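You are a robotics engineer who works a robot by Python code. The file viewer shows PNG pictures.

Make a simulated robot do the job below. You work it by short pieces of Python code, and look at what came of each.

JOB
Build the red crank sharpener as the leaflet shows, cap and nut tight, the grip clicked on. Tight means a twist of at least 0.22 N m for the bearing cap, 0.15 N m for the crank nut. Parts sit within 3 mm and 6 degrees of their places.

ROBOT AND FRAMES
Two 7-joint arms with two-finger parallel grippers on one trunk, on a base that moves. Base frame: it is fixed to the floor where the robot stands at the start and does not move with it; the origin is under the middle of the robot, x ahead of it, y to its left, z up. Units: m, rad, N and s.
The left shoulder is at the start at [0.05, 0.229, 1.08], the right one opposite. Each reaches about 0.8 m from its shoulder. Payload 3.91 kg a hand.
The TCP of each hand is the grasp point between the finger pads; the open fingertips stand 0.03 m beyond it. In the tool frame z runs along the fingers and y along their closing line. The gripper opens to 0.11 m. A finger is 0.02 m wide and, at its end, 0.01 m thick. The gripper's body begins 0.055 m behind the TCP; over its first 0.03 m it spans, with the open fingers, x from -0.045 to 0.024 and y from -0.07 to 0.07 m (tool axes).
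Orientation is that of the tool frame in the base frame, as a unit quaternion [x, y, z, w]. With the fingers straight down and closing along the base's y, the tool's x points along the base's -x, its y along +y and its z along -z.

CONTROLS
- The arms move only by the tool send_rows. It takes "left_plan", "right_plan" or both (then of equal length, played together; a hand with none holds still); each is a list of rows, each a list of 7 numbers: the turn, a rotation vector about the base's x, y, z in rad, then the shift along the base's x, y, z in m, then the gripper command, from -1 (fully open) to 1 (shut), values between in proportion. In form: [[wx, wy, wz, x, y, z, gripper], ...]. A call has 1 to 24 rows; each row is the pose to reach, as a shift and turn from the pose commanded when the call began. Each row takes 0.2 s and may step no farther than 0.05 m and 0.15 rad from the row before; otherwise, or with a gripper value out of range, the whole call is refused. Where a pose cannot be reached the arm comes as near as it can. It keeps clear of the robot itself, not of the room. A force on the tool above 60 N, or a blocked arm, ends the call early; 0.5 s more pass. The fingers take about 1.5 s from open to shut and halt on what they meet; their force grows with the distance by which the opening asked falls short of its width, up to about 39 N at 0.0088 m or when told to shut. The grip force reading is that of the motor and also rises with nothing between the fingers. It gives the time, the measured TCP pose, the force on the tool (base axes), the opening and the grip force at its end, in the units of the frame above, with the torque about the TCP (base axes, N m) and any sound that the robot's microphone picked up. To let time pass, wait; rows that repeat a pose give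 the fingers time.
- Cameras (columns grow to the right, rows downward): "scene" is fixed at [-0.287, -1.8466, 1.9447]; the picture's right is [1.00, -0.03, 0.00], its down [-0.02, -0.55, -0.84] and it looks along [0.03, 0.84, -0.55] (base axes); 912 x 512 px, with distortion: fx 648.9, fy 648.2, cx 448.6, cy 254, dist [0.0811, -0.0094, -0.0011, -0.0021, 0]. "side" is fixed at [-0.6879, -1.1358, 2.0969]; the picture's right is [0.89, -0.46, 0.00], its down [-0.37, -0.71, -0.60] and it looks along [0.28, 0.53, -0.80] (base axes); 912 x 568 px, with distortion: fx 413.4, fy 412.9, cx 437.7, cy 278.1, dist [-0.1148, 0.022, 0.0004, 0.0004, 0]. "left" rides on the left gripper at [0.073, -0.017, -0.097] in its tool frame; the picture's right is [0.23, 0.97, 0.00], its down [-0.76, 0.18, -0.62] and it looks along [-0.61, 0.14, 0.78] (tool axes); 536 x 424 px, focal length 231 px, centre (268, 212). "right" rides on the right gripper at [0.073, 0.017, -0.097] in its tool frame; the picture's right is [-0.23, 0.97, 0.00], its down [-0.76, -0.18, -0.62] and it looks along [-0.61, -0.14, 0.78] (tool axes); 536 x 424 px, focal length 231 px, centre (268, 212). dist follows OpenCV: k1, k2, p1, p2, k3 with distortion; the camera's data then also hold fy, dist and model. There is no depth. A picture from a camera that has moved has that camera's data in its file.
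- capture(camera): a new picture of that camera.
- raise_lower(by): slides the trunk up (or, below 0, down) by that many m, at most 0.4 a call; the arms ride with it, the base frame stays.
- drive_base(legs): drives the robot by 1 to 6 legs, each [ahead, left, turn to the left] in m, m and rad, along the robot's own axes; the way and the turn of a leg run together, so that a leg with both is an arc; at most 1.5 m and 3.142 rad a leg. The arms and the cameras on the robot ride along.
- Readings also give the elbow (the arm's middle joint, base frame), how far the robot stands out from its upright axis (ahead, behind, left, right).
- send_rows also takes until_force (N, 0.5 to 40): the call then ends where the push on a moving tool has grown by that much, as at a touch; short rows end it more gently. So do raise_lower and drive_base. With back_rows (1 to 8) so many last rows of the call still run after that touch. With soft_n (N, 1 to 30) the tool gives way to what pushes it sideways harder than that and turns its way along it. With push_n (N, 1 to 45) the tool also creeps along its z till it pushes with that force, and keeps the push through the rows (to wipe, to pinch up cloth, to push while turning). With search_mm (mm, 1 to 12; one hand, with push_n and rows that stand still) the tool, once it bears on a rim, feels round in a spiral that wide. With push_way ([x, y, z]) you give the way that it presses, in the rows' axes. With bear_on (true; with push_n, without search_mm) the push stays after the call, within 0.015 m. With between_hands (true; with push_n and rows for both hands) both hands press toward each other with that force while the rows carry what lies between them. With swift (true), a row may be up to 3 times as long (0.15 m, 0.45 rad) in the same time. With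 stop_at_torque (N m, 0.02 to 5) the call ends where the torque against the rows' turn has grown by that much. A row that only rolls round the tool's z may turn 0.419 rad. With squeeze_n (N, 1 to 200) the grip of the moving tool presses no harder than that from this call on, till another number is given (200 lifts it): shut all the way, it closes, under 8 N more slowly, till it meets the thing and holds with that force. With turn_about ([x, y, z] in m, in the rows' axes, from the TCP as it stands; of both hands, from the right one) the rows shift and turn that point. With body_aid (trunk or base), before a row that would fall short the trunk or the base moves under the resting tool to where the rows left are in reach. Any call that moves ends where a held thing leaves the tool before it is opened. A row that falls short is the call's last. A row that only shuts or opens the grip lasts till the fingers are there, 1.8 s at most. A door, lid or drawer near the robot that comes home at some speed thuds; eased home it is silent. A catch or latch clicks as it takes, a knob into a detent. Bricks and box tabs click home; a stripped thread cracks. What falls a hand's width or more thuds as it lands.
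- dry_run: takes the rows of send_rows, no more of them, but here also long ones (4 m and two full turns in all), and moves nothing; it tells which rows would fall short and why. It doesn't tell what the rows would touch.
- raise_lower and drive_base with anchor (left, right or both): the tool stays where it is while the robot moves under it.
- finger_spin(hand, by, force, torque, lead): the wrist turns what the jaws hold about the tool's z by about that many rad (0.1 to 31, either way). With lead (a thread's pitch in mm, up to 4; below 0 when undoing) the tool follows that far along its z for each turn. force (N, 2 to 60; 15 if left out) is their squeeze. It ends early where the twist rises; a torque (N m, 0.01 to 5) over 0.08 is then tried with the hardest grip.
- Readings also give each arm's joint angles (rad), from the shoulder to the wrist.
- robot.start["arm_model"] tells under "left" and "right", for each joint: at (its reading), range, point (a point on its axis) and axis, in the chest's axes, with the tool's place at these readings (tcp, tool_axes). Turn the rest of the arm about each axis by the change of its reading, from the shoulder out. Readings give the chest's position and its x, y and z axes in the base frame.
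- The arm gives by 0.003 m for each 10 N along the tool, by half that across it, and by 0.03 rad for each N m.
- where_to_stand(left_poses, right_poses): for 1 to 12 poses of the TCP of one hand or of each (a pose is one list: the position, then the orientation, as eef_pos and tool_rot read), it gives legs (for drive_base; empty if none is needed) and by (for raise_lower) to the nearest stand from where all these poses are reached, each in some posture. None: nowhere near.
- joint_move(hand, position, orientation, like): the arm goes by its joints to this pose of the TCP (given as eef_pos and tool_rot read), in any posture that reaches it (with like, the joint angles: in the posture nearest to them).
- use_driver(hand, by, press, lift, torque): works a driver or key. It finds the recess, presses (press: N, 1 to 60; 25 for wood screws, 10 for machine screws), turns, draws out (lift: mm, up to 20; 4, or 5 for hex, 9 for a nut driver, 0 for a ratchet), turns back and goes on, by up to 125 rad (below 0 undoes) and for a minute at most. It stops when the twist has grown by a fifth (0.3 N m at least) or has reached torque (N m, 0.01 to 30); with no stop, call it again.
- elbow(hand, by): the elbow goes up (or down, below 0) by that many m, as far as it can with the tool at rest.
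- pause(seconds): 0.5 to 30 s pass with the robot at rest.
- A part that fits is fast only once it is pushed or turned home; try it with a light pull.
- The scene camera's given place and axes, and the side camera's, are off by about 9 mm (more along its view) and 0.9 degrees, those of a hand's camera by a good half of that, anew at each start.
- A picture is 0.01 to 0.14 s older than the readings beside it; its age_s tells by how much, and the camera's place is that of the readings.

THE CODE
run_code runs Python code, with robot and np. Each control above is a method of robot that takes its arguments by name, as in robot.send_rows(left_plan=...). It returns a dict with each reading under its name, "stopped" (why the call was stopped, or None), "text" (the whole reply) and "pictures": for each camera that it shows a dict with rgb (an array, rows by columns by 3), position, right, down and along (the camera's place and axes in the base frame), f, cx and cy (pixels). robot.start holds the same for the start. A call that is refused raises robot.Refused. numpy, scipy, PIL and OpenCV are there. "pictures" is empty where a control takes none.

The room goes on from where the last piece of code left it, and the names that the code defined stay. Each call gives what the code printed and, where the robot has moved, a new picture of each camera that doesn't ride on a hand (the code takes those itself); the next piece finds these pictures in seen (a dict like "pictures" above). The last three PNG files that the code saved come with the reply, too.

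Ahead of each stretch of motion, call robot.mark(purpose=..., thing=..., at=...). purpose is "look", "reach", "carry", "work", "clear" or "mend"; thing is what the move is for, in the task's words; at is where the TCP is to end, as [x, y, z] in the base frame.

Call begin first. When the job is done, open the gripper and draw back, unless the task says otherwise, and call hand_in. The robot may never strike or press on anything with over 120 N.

Request:
begin()

```text
The code runs in /workdir/runs/start0.
clock: 0.0
left_eef_pos: [0.5197, 0.1451, 1.087]
left_tool_rot: [-0.001, 1.0, 0.0, -0.001]
left_ft_force: [0.7, 0.8, 0.0]
left_moment: [0.03, 0.01, -0.01]
left_gripper_width: 0.1099
left_gripper_force: 0.1
left_joint angles: [1.944, 0.457, -1.531, 1.267, -1.304, 1.862, -2.285]
left_elbow: [0.319, 0.3499, 1.1863]
right_eef_pos: [0.3783, -0.1746, 1.0451]
right_tool_rot: [0.0, 1.0, 0.0, 0.0]
right_ft_force: [-0.6, 0.2, 0.1]
right_moment: [0.03, 0.0, -0.02]
right_gripper_width: 0.1101
right_gripper_force: 0.1
right_joint angles: [1.628, 0.757, -1.105, 1.986, -1.309, 2.011, -1.845]
right_elbow: [0.2874, -0.4276, 1.1038]
trunk travel left (down, up): [-0.3, 0.203]
robot x, y, heading: [0.0032, 0.0008, 0.002]
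stands out: [0.567, 0.295, 0.412, 0.498]
chest position: [-0.0002, -0.0001, 1.0801]
chest axes: [[1.0, 0.0, 0.0], [0.0, 1.0, 0.0], [0.0, 0.0, 1.0]]
at 0 s; pictures: scene, side
```

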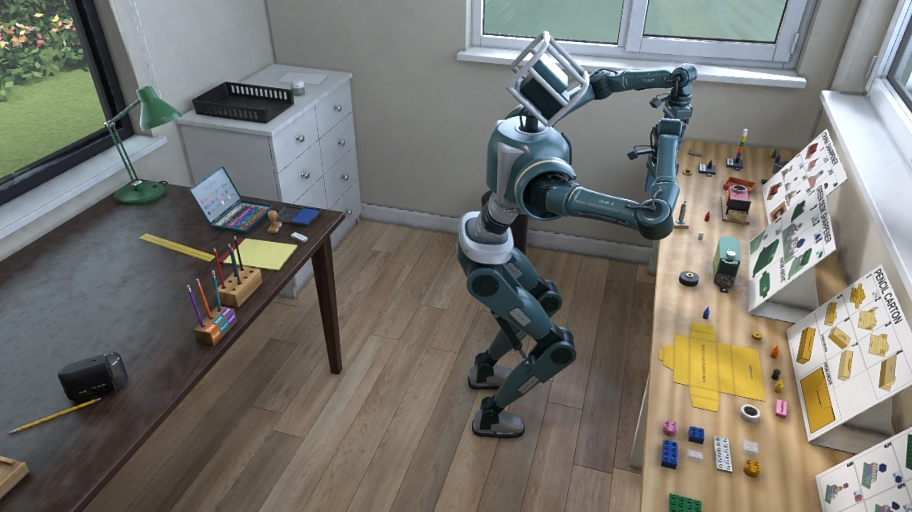

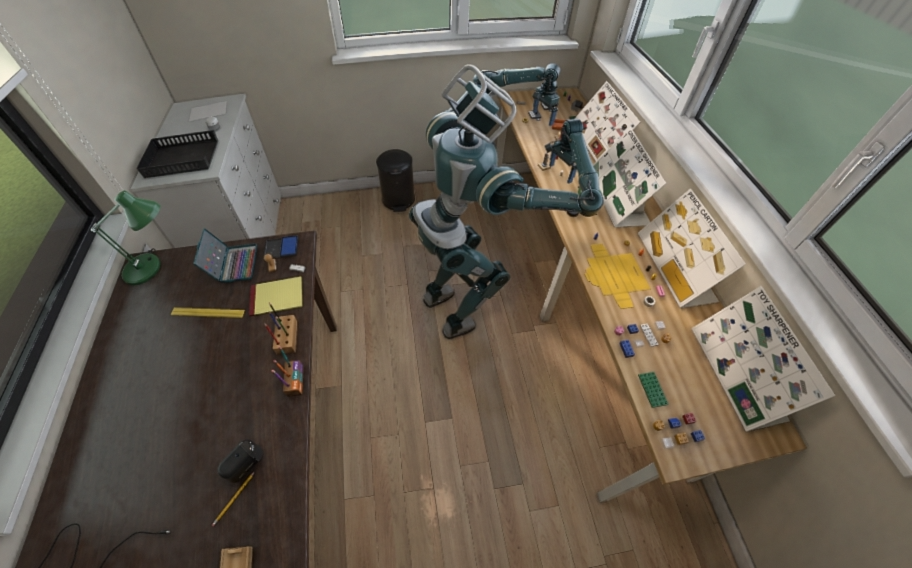

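```python
from PIL import Image
import cv2, json
print(robot.start.keys())
def save(p,name,scale=1,crop=None):
    im=Image.fromarray(p['rgb'].astype(np.uint8))
    if crop: im=im.crop(crop)
    if scale!=1: im=im.resize((int(im.width*scale),int(im.height*scale)),Image.LANCZOS)
    im.save(name)
L=robot.capture(camera='left'); R=robot.capture(camera='right')
print(L.keys()); print(L['text'])
pl=L['pictures']['left']; pr=R['pictures']['right']
print({k:v for k,v in pl.items() if k!='rgb'})
print({k:v for k,v in pr.items() if k!='rgb'})
save(pl,'l.png',2); save(pr,'r.png',2)
save(robot.start['pictures']['scene'],'s.png',4,(640,100,912,340))
print(robot.start['arm_model'])
```

```text
dict_keys(['stopped', 'text', 'clock', 'left_eef_pos', 'left_tool_rot', 'left_ft_force', 'left_moment', 'left_gripper_width', 'left_gripper_force', 'left_joint angles', 'left_elbow', 'right_eef_pos', 'right_tool_rot', 'right_ft_force', 'right_moment', 'right_gripper_width', 'right_gripper_force', 'right_joint angles', 'right_elbow', 'trunk travel left (down, up)', 'robot x, y, heading', 'stands out', 'chest position', 'chest axes', 'pictures', 'arm_model'])
dict_keys(['stopped', 'text', 'taken', 'pictures'])
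taken
{'position': array([0.4461, 0.1267, 1.1833]), 'right': array([-2.283e-01,  9.736e-01,  3.000e-04]), 'down': array([0.7606, 0.1781, 0.6243]), 'along': array([ 0.6077,  0.1428, -0.7812]), 'f': 231.1, 'cx': 268.0, 'cy': 212.0, 'age_s': 0.1}
{'position': array([ 0.3038, -0.1578,  1.1427]), 'right': array([0.2272, 0.9739, 0.0016]), 'down': array([ 0.7612, -0.1786,  0.6234]), 'along': array([ 0.6074, -0.1404, -0.7819]), 'f': 231.1, 'cx': 268.0, 'cy': 212.0, 'age_s': 0.099}
{'left': {'at': [1.94465, 0.45797, -1.53065, 1.26728, -1.30394, 1.86192, -2.28516], 'range': [[-1.15192, 2.96706], [-0.40143, 2.56563], [-2.56563, 2.56563], [0.03491, 2.51327], [-2.86234, 2.86234], [-2.00713, 2.00713], [-3.00197, 3.00197]], 'point': [[0.05, 0.1646, 0.0], [0.05, 0.229, 0.0], [0.1277, 0.2701, 0.0305], [0.3168, 0.3481, 0.1055], [0.3906, 0.2925, 0.1382], [0.5187, 0.145, 0.1968], [0.5188, 0.145, 0.1418]], 'axis': [[0.0, -1.0, 0.0], [-0.3653, 0.0, 0.9309], [-0.835, -0.4421, -0.3276], [0.3814, -0.0359, -0.9237], [-0.628, 0.7232, -0.2875], [0.7549, 0.6558, 0.0007], [-0.0009, -0.0001, 1.0]], 'slides': [False, False, False, False, False, False, False], 'tcp': [0.5189, 0.145, 0.0068], 'tool_axes': [[-1.0, -0.0009, -0.0009], [-0.0009, 1.0, 0.0001], [0.0009, 0.0001, -1.0]]}, 'right': {'at': [1.62857, 0.75782, -1.10549, 1.98688, -1.30952, 2.00992, -1.84394], 'range': [[-1.15192, 2.96706], [-0.40143, 2.56563], [-2.56563, 2.56563], [0.03491, 2.51327], [-2.86234, 2.86234], [-2.00713, 2.00713], [-3.00197, 3.00197]], 'point': [[0.05, -0.1646, 0.0], [0.05, -0.229, 0.0], [0.1174, -0.2929, 0.0039], [0.2865, -0.4291, 0.0227], [0.328, -0.3528, 0.0681], [0.3778, -0.175, 0.1549], [0.3778, -0.175, 0.0999]], 'axis': [[0.0, -1.0, 0.0], [0.0577, 0.0, -0.9983], [0.7251, -0.6874, 0.0419], [-0.3594, -0.3258, 0.8744],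 [0.2442, 0.8716, 0.4251], [-0.9629, 0.2698, 0.0001], [-0.0001, 0.0, -1.0]], 'slides': [False, False, False, False, False, False, False], 'tcp': [0.3778, -0.175, -0.0351], 'tool_axes': [[-1.0, 0.0, 0.0001], [0.0, 1.0, 0.0], [-0.0001, 0.0, -1.0]]}}
at 0 s; pictures: l.png, r.png, s.png
```

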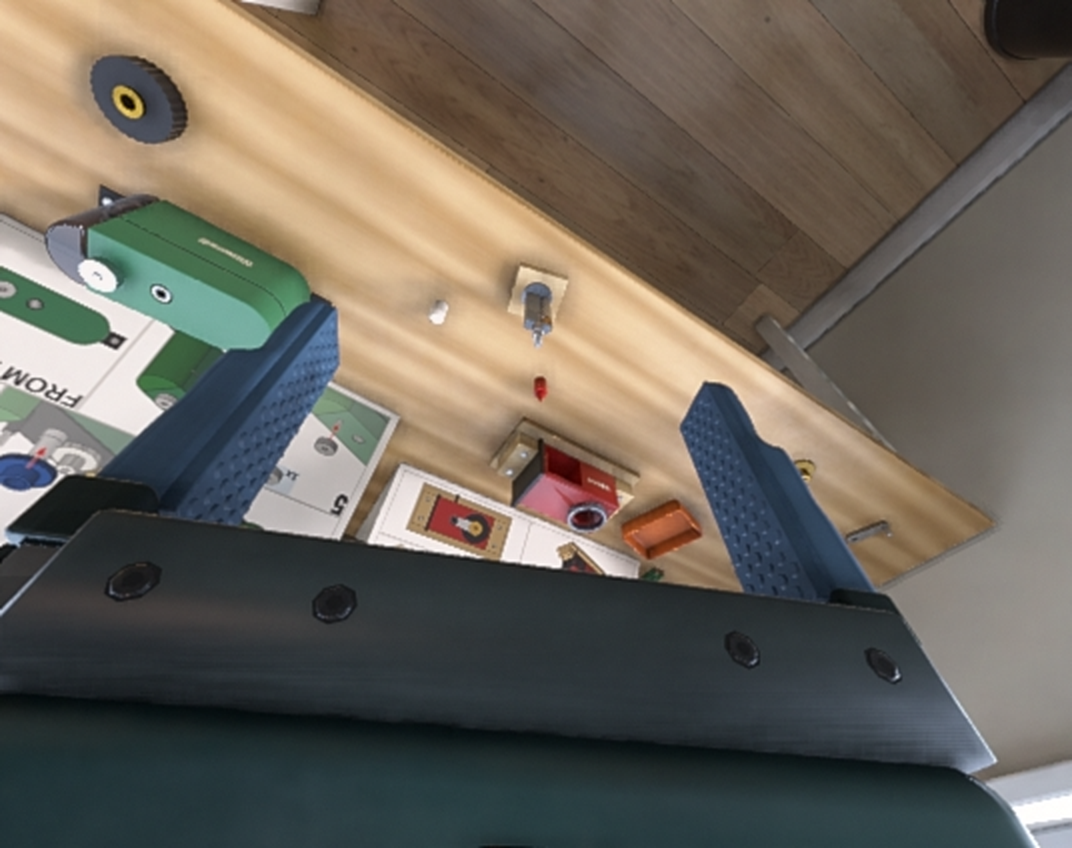

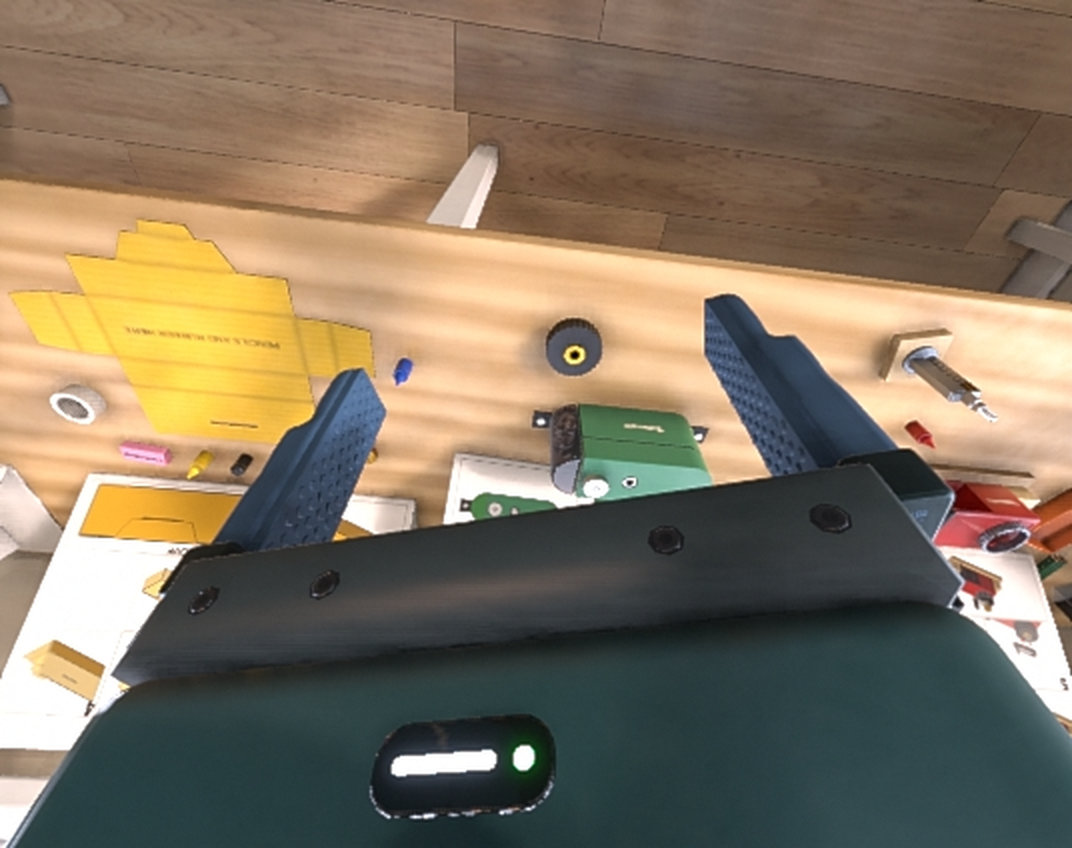

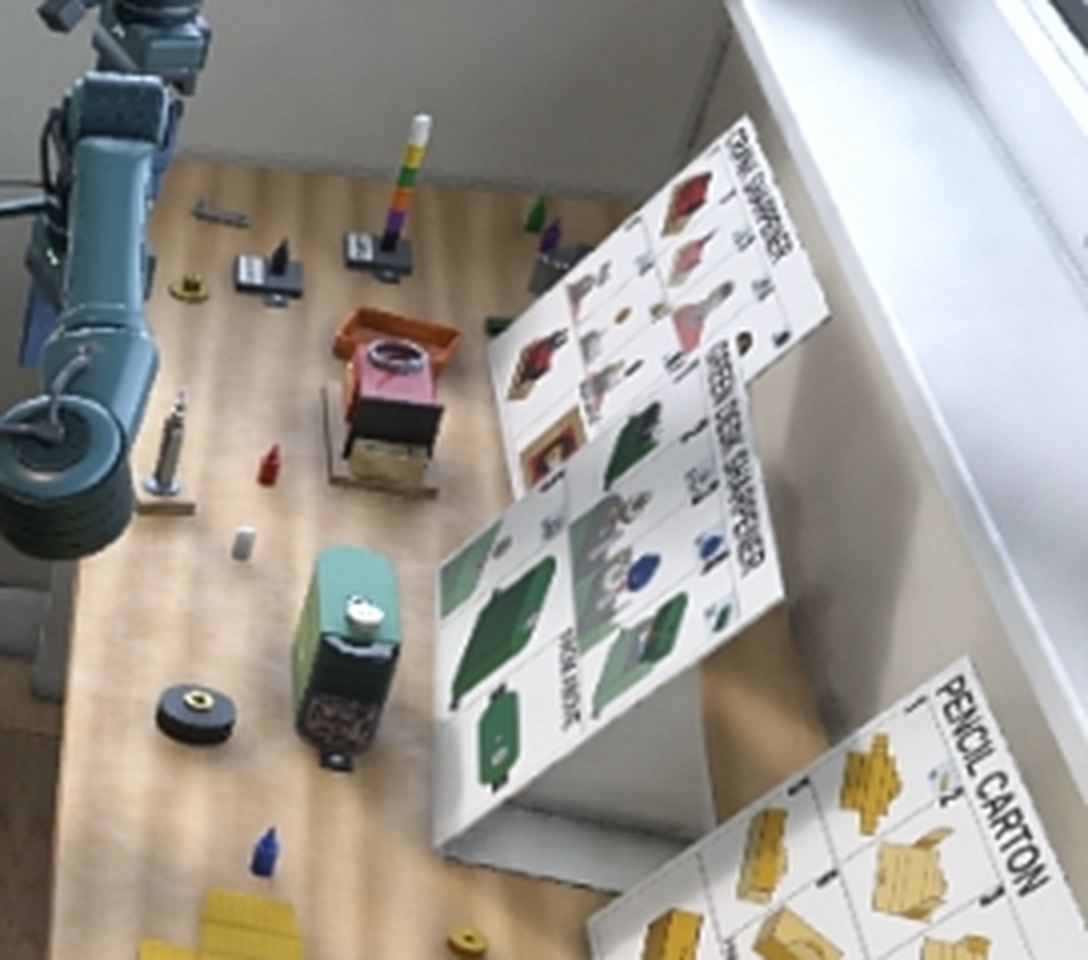

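```python
from scipy.spatial.transform import Rotation as Rot
S0=robot.start['pictures']['scene']; D0=robot.start['pictures']['side']
for p in (S0,D0): print({k:v for k,v in p.items() if k!='rgb'})
def ray(p,u,v):
    fx=p['f']; fy=p.get('fy',fx)
    if 'dist' in p and p['dist'] is not None:
        K=np.array([[fx,0,p['cx']],[0,fy,p['cy']],[0,0,1]])
        x,y=cv2.undistortPoints(np.array([[[u,v]]],float),K,np.array(p['dist'],float))[0,0]
    else:
        x=(u-p['cx'])/fx; y=(v-p['cy'])/fy
    d=np.array(p['along'])+x*np.array(p['right'])+y*np.array(p['down'])
    return np.array(p['position'],float), d/np.linalg.norm(d)
def tri(obs):
    A=np.zeros((3,3)); b=np.zeros(3); rs=[]
    for p,u,v in obs:
        o,d=ray(p,u,v); M=np.eye(3)-np.outer(d,d); A+=M; b+=M@o; rs.append((o,M))
    X=np.linalg.solve(A,b)
    return X, [float(np.linalg.norm(M@(X-o))) for o,M in rs]
def onz(p,u,v,z):
    o,d=ray(p,u,v); return o+d*(z-o[2])/d[2]
def proj(p,X):
    X=np.atleast_2d(X)-np.array(p['position'])
    c=np.stack([X@p['right'],X@p['down'],X@p['along']],1)
    fx=p['f']; fy=p.get('fy',fx)
    if 'dist' in p and p['dist'] is not None:
        K=np.array([[fx,0,p['cx']],[0,fy,p['cy']],[0,0,1]])
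        return cv2.projectPoints(c,np.zeros(3),np.zeros(3),K,np.array(p['dist'],float))[0][:,0]
    return np.stack([p['cx']+fx*c[:,0]/c[:,2],p['cy']+fy*c[:,1]/c[:,2]],1)
np.set_printoptions(precision=4,suppress=True)
save(D0,'d.png',6,(500,60,680,230))
save(S0,'s.png',8,(660,115,800,240))
save(pl,'l.png',5,(180,110,460,310))
def sc(u,v): return (S0,640+u/4,100+v/4)
print('wheel',tri([(pl,127/2,101/2),(pr,574/2,354/2),sc(197,700)]))
print('cutter tip',tri([(pl,538/2,343/2),(pr,995/2,417/2),sc(183,393)]))
print('ring',tri([(pl,586/2,516/2),(pr,1004/2,538/2),sc(396,354)]))
print('red cone',tri([(pl,541/2,400/2),(pr,932/2,445/2),sc(276,445)]))
```

```text
{'position': array([-0.287 , -1.8466,  1.9447]), 'right': array([ 0.9995, -0.0331,  0.    ]), 'down': array([-0.0181, -0.5465, -0.8372]), 'along': array([ 0.0277,  0.8368, -0.5468]), 'f': 648.9, 'cx': 448.6, 'cy': 254.0, 'fy': 648.2, 'dist': array([ 0.0811, -0.0094, -0.0011, -0.0021,  0.    ]), 'model': 'radial', 'age_s': 0.099}
{'position': array([-0.6879, -1.1358,  2.0969]), 'right': array([ 0.8886, -0.4587,  0.    ]), 'down': array([-0.3669, -0.7107, -0.6002]), 'along': array([ 0.2754,  0.5334, -0.7998]), 'f': 413.4, 'cx': 437.7, 'cy': 278.1, 'fy': 412.9, 'dist': array([-0.1148,  0.022 ,  0.0004,  0.0004,  0.    ]), 'model': 'radial', 'age_s': 0.102}
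wheel (array([ 0.537 , -0.1709,  0.7515]), [0.0075702782774546675, 0.004773876871812605, 0.0040541193852556435])
cutter tip (array([0.6237, 0.1697, 0.8399]), [0.0046074258873981585, 0.00649422336611769, 0.005485437525460544])
ring (array([0.8604, 0.2841, 0.8101]), [0.0035672951607727153, 0.010055144461266562, 0.006809211189636005])
red cone (array([0.7298, 0.197 , 0.7675]), [0.005256928780831298, 0.00947344193835973, 0.005877840584915707])
at 0 s; pictures: d.png, s.png, l.png
```

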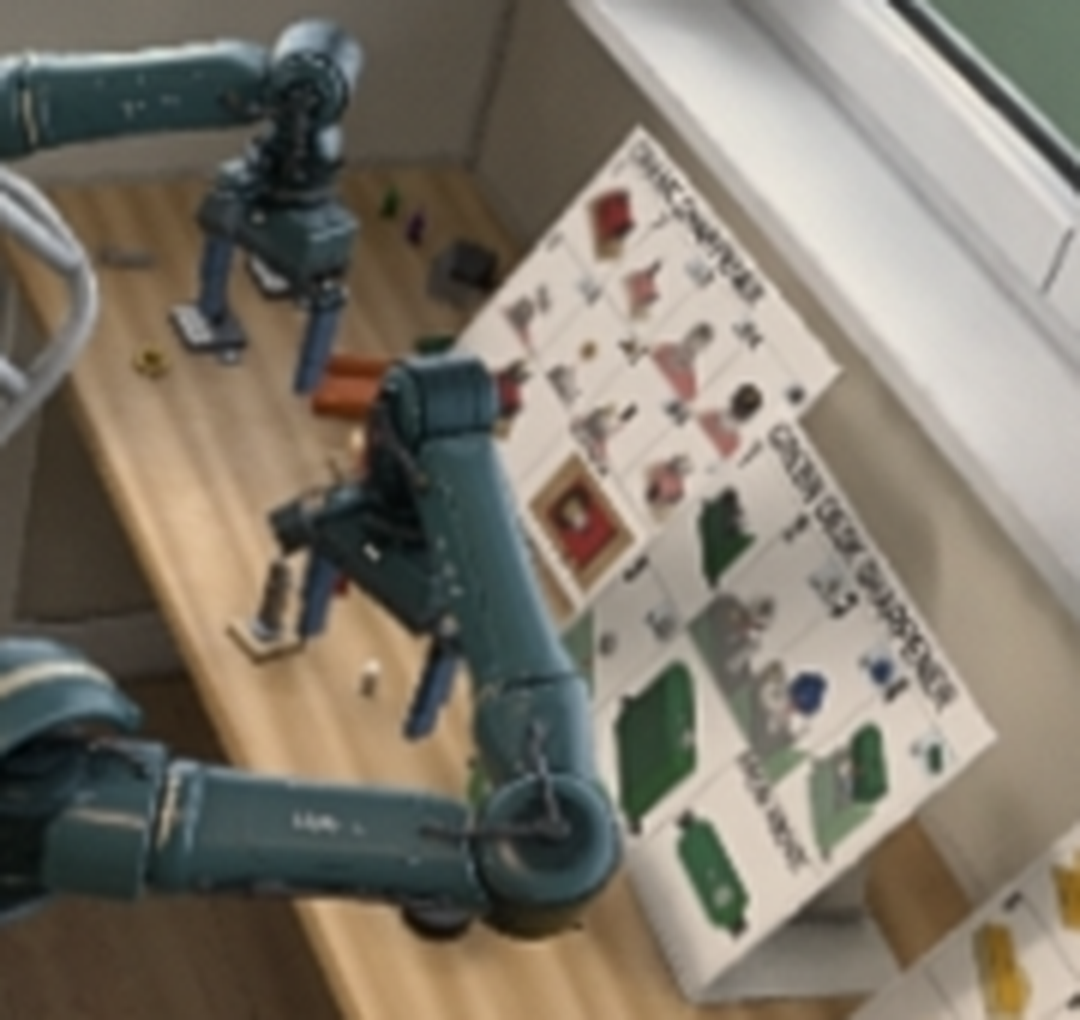

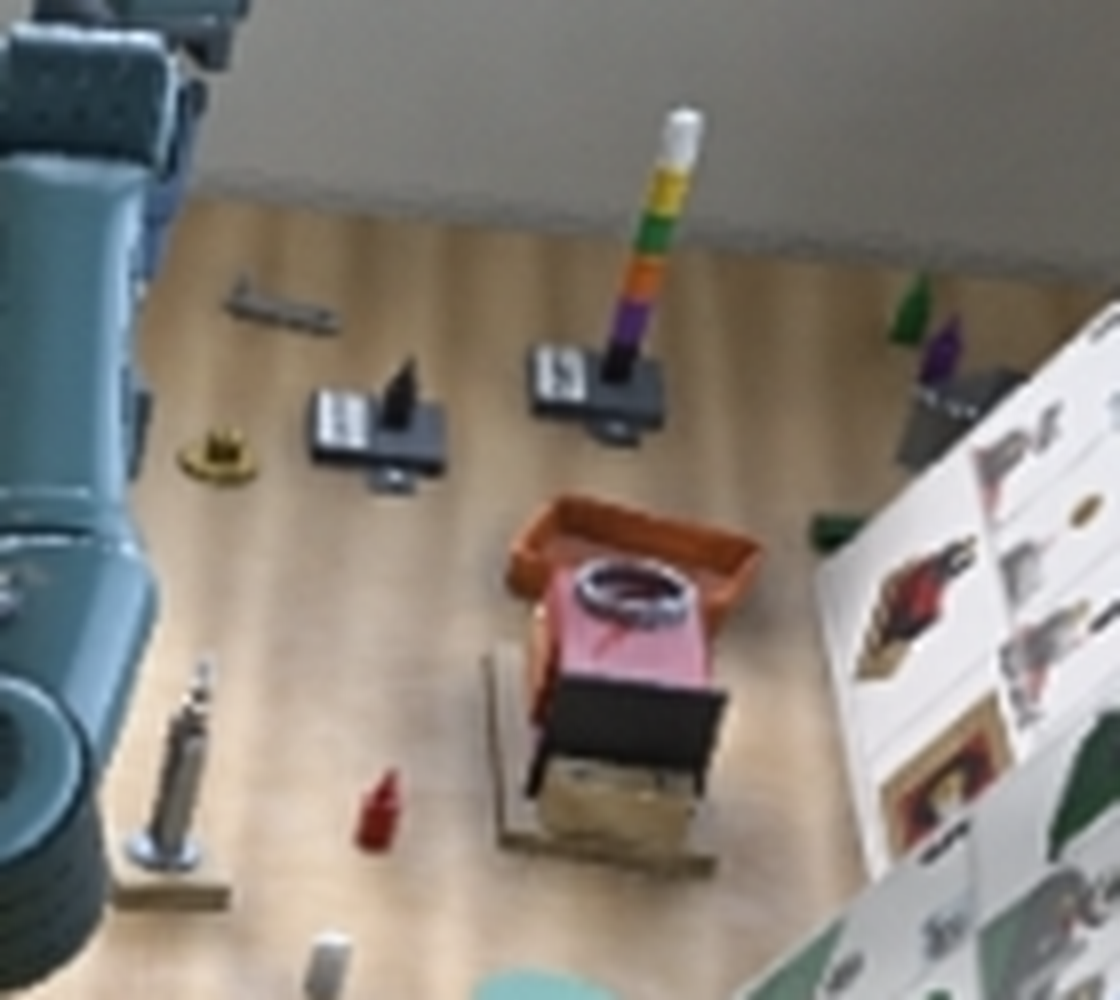

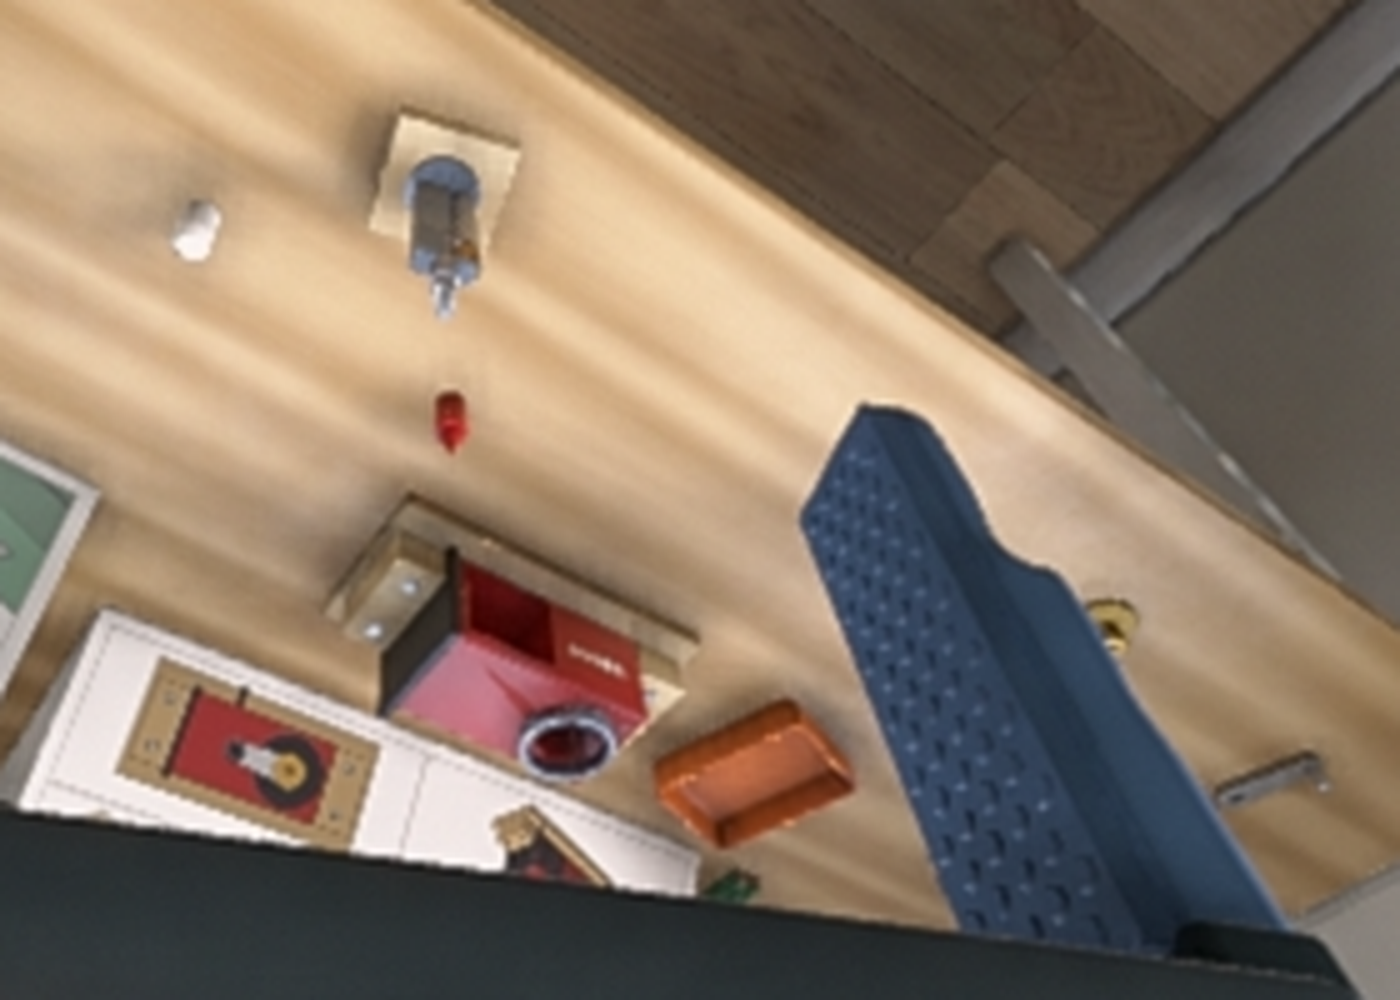

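```python
def s8(u,v): return (S0,660+u/8-0.5+1/16,115+v/8-0.5+1/16)
def d6(u,v): return (D0,500+u/6-0.5+1/12,60+v/6-0.5+1/12)
def l5(u,v): return (pl,180+u/5-0.4,110+v/5-0.4)
print('red base',tri([l5(450,400),s8(372,840),(pr,912/2,428/2)]))
print('brass',tri([l5(1110,622),s8(220,465),d6(150,362)]))
print('white',tri([l5(192,245),s8(330,940),d6(371,668)]))
print('leaf TL',tri([sc(745,115),d6(640,125)]))
print('leaf TR',tri([sc(830,315),d6(843,370)]))
print('leaf BL',tri([s8(818,570),l5(698,848)]))
print('leaf BR',tri([d6(575,615),l5(105,608)]))
print('crank',tri([s8(280,310),l5(1275,780),d6(125,257)]))
print('tray',tri([s8(560,495),l5(855,770)]))
for z in (0.73,0.745):
  print(z)
  for u,v in [(655,275),(640,510),(683,140),(790,150)]:
    print(onz(S0,u,v,z))
  for u,v in [(235/2,0),(995/2,522/2)]: print('L',onz(pl,u,v,z))
  for u,v in [(0,90),(535,150)]: print('R',onz(pr,u,v,z))
# top-down orthophoto
def ortho(p,z,x0,x1,y0,y1,res=0.001):
    xs=np.arange(x1,x0,-res); ys=np.arange(y1,y0,-res)
    X,Y=np.meshgrid(xs,ys,indexing='ij')
    P=np.stack([X.ravel(),Y.ravel(),np.full(X.size,z)],1)
    uv=proj(p,P).reshape(X.shape+(2,)).astype(np.float32)
    return cv2.remap(p['rgb'].astype(np.uint8),uv[...,0],uv[...,1],cv2.INTER_CUBIC)
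def gridon(im,x0,x1,y0,y1,res,step):
    im=im.copy()
    for x in np.arange(np.ceil(x0/step)*step,x1,step):
        r=int(round((x1-x)/res)); cv2.line(im,(0,r),(12,r),(255,0,0),1); cv2.putText(im,'%.3f'%x,(14,r+4),0,0.4,(255,0,0),1)
        for y in np.arange(np.ceil(y0/step)*step,y1,step):
            c=int(round((y1-y)/res)); cv2.circle(im,(c,r),1,(0,255,255),-1)
    for y in np.arange(np.ceil(y0/step)*step,y1,step):
        c=int(round((y1-y)/res)); cv2.line(im,(c,0),(c,12),(255,0,0),1); cv2.putText(im,'%.3f'%y,(c-18,24),0,0.4,(255,0,0),1)
    return im
Image.fromarray(gridon(ortho(S0,0.735,0.3,1.3,-0.4,0.9),0.3,1.3,-0.4,0.9,0.001,0.1)).save('o1.png')
Image.fromarray(gridon(ortho(pl,0.735,0.3,1.3,-0.4,0.9),0.3,1.3,-0.4,0.9,0.001,0.1)).save('o2.png')
```

```text
red base (array([0.7254, 0.193 , 0.7368]), [0.004428175213021489, 0.005049859947823344, 0.008044661849626841])
brass (array([0.7794, 0.5727, 0.7424]), [0.004303258665956142, 0.0016659706514103307, 0.004636967131245693])
white (array([0.6598, 0.0788, 0.759 ]), [0.0064058464866331615, 0.0023954389369564, 0.004056576759836466])
leaf TL (array([1.1789, 0.4082, 0.9895]), [0.0016051163585446412, 0.0016051163585447633])
leaf TR (array([1.0447, 0.0132, 0.9871]), [0.0002929240204639082, 0.0002929240204642023])
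leaf BL (array([1.0182, 0.4274, 0.7479]), [0.004239842498388298, 0.004239842498388324])
leaf BR (array([0.8671, 0.0545, 0.7637]), [0.0023234049543297765, 0.002323404954330073])
crank (array([0.867 , 0.7401, 0.7492]), [0.003447302687778079, 0.007282470232124189, 0.0064671046416249905])
tray (array([0.9049, 0.4738, 0.7679]), [0.005646166798982401, 0.005646166798982398])
0.73
[ 0.4393 -0.1348  0.73  ]
[ 0.1463 -0.9906  0.73  ]
[0.8876 0.9374 0.73  ]
[1.3098 0.8004 0.73  ]
L [ 0.4657 -0.0924  0.73  ]
L [0.8251 0.9287 0.73  ]
R [ 0.2823 -0.5937  0.73  ]
R [0.5938 0.2921 0.73  ]
0.745
[ 0.4304 -0.1559  0.745 ]
[ 0.141  -1.0012  0.745 ]
[0.8731 0.903  0.745 ]
[1.2901 0.7677 0.745 ]
L [ 0.4651 -0.0852  0.745 ]
L [0.8126 0.9022 0.745 ]
R [ 0.2831 -0.5779  0.745 ]
R [0.5833 0.2758 0.745 ]
at 0 s; pictures: o1.png, o2.png
```

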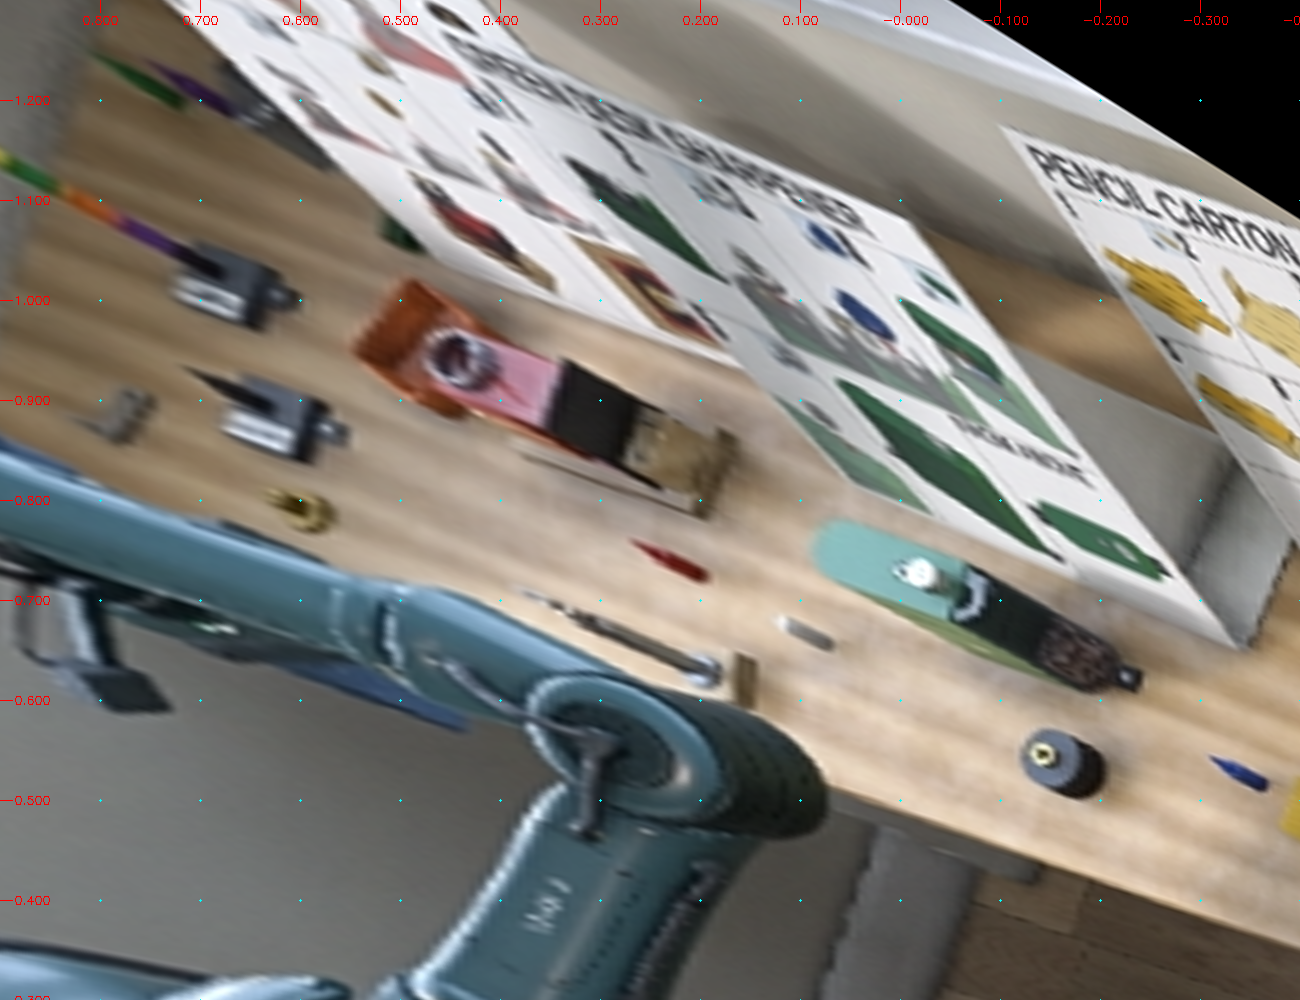

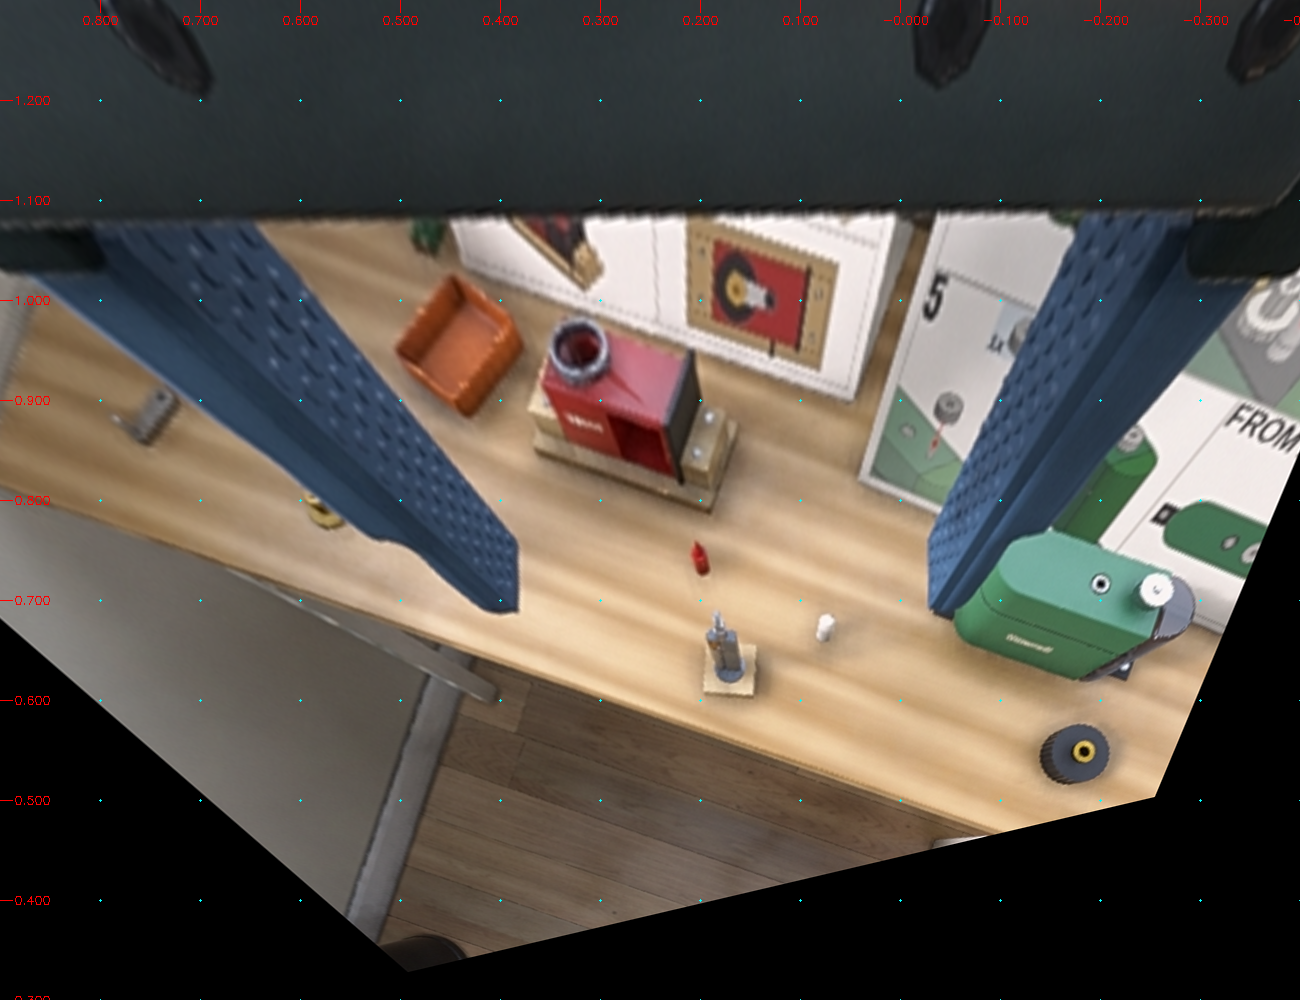

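```python
a=np.array([0.1463,-0.9906]); b=np.array([0.8251,0.9287]); e=(b-a)/np.linalg.norm(b-a); print(e,np.arctan2(-e[0],e[1]))
TH=-0.338
U=np.array([np.cos(TH),np.sin(TH),0]); V=np.array([-np.sin(TH),np.cos(TH),0]); Z=np.array([0,0,1.])
def uv(X): X=np.asarray(X); return np.array([X@U,X@V,X[2]])
def xy(u,v,z): return u*U+v*V+z*Z
print('leg left',uv(onz(pl,765/2,322/2,0)),'leg right',uv(onz(pr,487/2,148/2,0)))
print('bin',uv(tri([(D0,396,158),(S0,521,205)])[0]), uv(onz(D0,398,203,0)))
print('knee',tri([(S0,574,352),(D0,505,271)]))
print('toe',onz(S0,524,430,0),onz(D0,475,325,0))
save(S0,'s.png',3,(420,20,760,470)); save(D0,'d.png',4,(370,50,640,350))
```

```text
[0.3334 0.9428] -0.3399410998226261
leg left [0.5256 1.1188 0.    ] leg right [ 0.5042 -0.1338  0.    ]
bin [-0.2223  1.2426  0.2256] [-0.2495  0.9876  0.    ]
knee (array([ 0.2152, -0.136 ,  0.4122]), [0.007282087507076074, 0.007282087507076066])
toe [ 0.0614 -0.122   0.    ] [ 0.0705 -0.143   0.    ]
at 0 s; pictures: s.png, d.png
```

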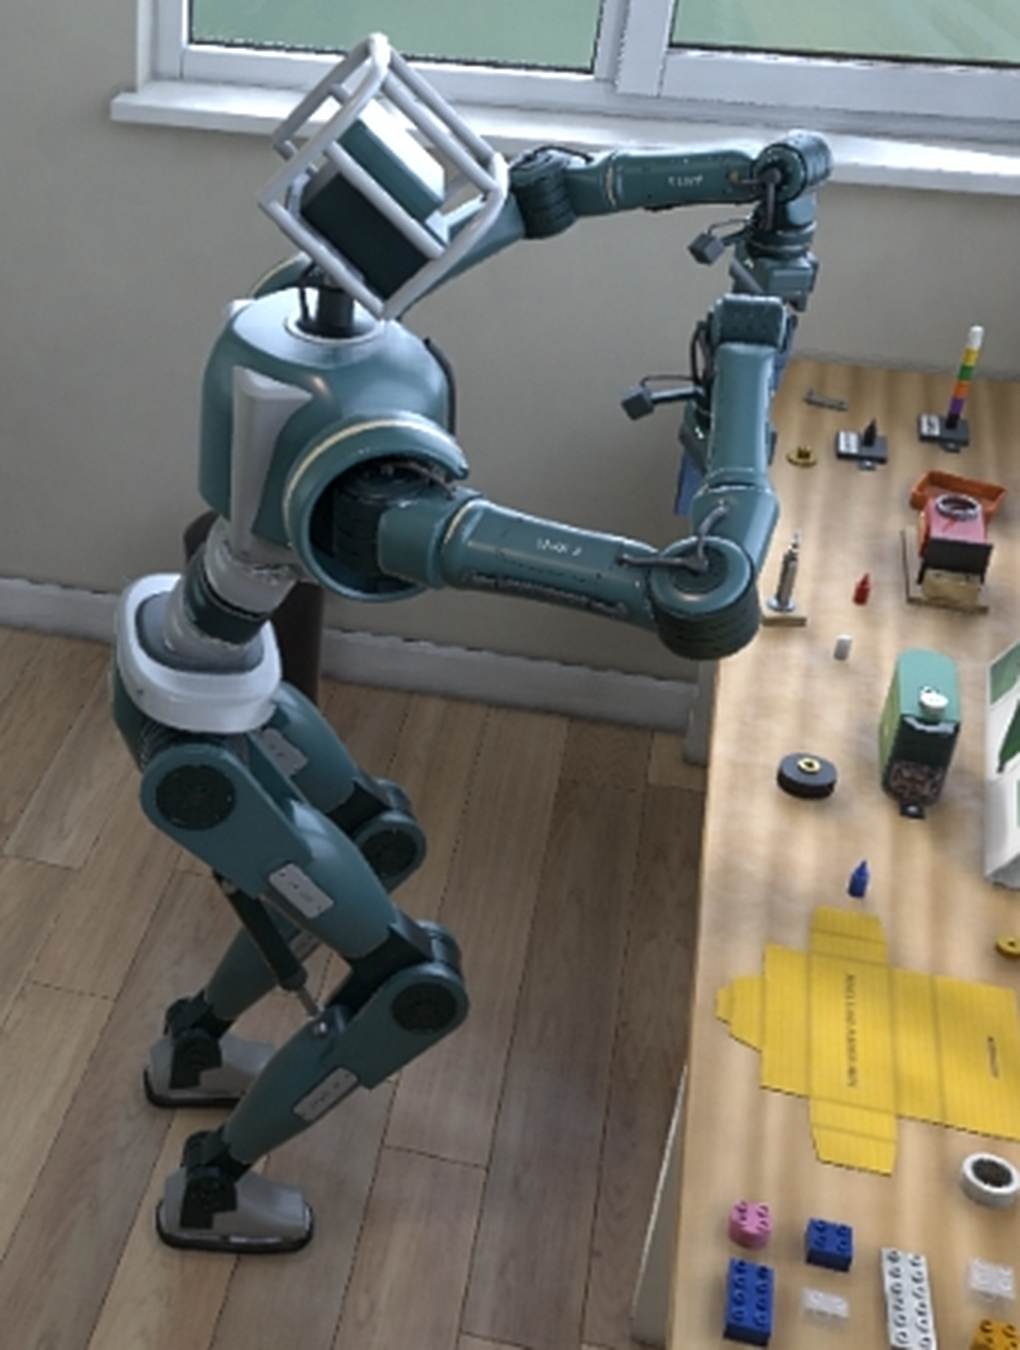

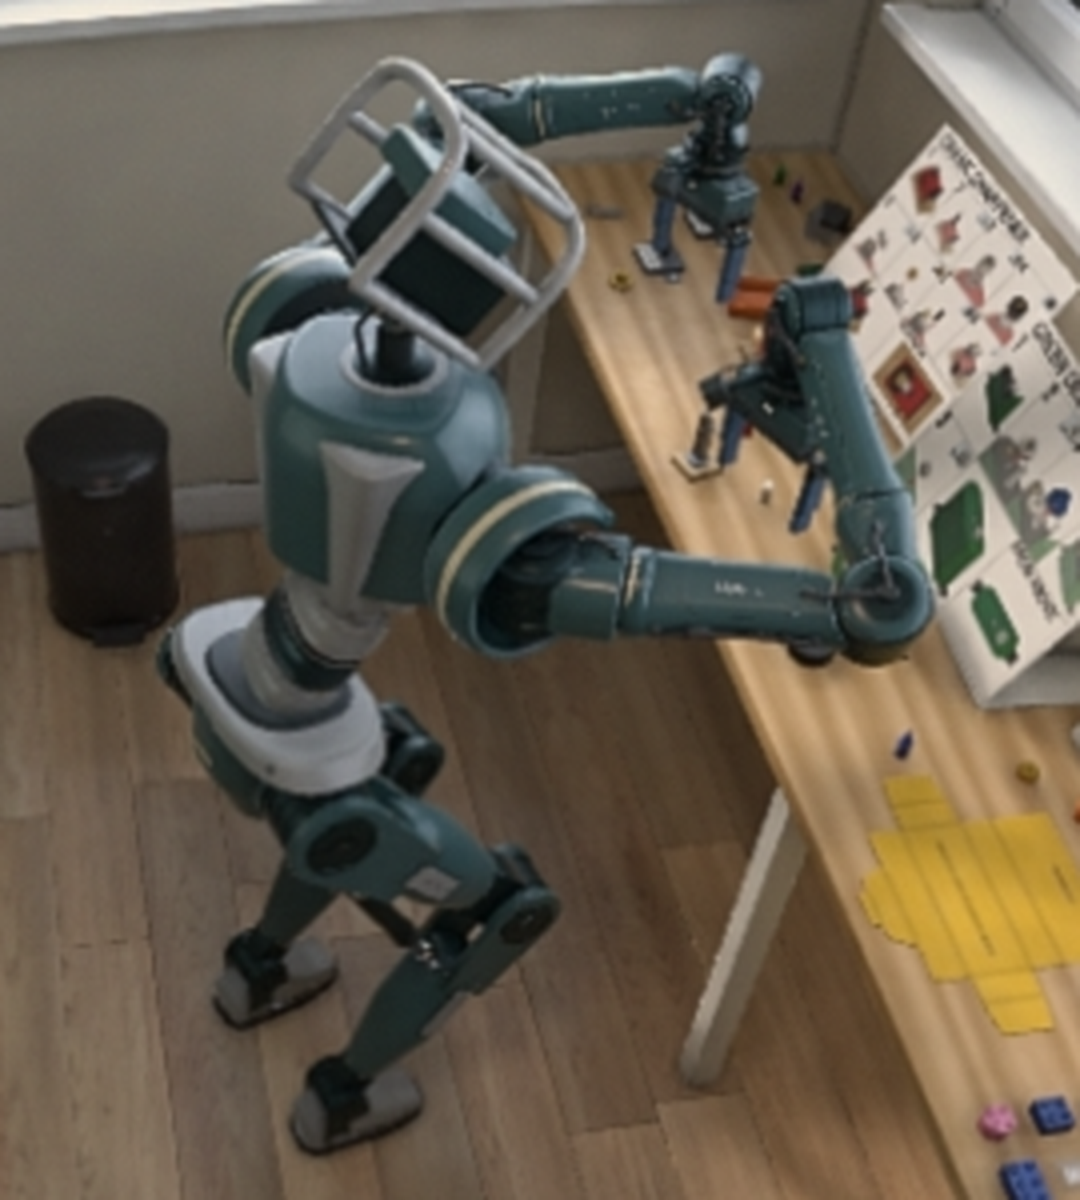

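```python
goal=xy(0.25,0.50,0)[:2]-np.array([0.0032,0.0008]); w=TH-0.002
c,s=np.cos(-0.002),np.sin(-0.002); g=np.array([[c,-s],[s,c]])@goal
Vm=np.array([[np.sin(w),-(1-np.cos(w))],[1-np.cos(w),np.sin(w)]])/w
leg=np.linalg.solve(Vm,g); print(goal,leg)
robot.mark(purpose='reach',thing='red crank sharpener',at=list(xy(0.77,0.645,1.087)))
r=robot.drive_base(legs=[[float(leg[0]),float(leg[1]),float(w)]])
print(r['text'])
pl1=robot.capture(camera='left')['pictures']['left']; pr1=robot.capture(camera='right')['pictures']['right']
def saver(p,name,scale=2,crop=None):
    im=Image.fromarray(p['rgb'].astype(np.uint8))
    if crop: im=im.crop(crop)
    im=im.resize((int(im.width*scale),int(im.height*scale)),Image.LANCZOS); im.save(name)
saver(pl1,'l.png',2.5); saver(pr1,'r.png',2.5)
```

```text
[0.3985 0.388 ] [0.3296 0.4513]
clock: 4.7
left_eef_pos: [0.9377, 0.3547, 1.0874]
left_tool_rot: [0.167, 0.986, 0.0, 0.0]
left_ft_force: [0.6, -0.3, -0.7]
left_moment: [-0.02, -0.02, -0.04]
left_gripper_width: 0.1099
left_gripper_force: 0.1
left_joint angles: [1.944, 0.457, -1.531, 1.267, -1.304, 1.862, -2.285]
left_elbow: [0.814, 0.6118, 1.1853]
right_eef_pos: [0.6987, 0.0979, 1.0459]
right_tool_rot: [0.168, 0.986, 0.0, 0.0]
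right_ft_force: [-0.6, 0.3, -0.4]
right_moment: [-0.01, 0.0, 0.03]
right_gripper_width: 0.1101
right_gripper_force: 0.1
right_joint angles: [1.628, 0.757, -1.105, 1.986, -1.309, 2.011, -1.845]
right_elbow: [0.531, -0.1127, 1.1011]
trunk travel left (down, up): [-0.3, 0.203]
robot x, y, heading: [0.3982, 0.3866, -0.338]
stands out: [0.567, 0.295, 0.412, 0.498]
chest position: [0.4005, 0.3888, 1.0805]
chest axes: [[0.9433, -0.3318, -0.0001], [0.3318, 0.9433, -0.0001], [0.0002, 0.0001, 1.0]]
at 5 s; pictures: scene, side, l.png, r.png
```

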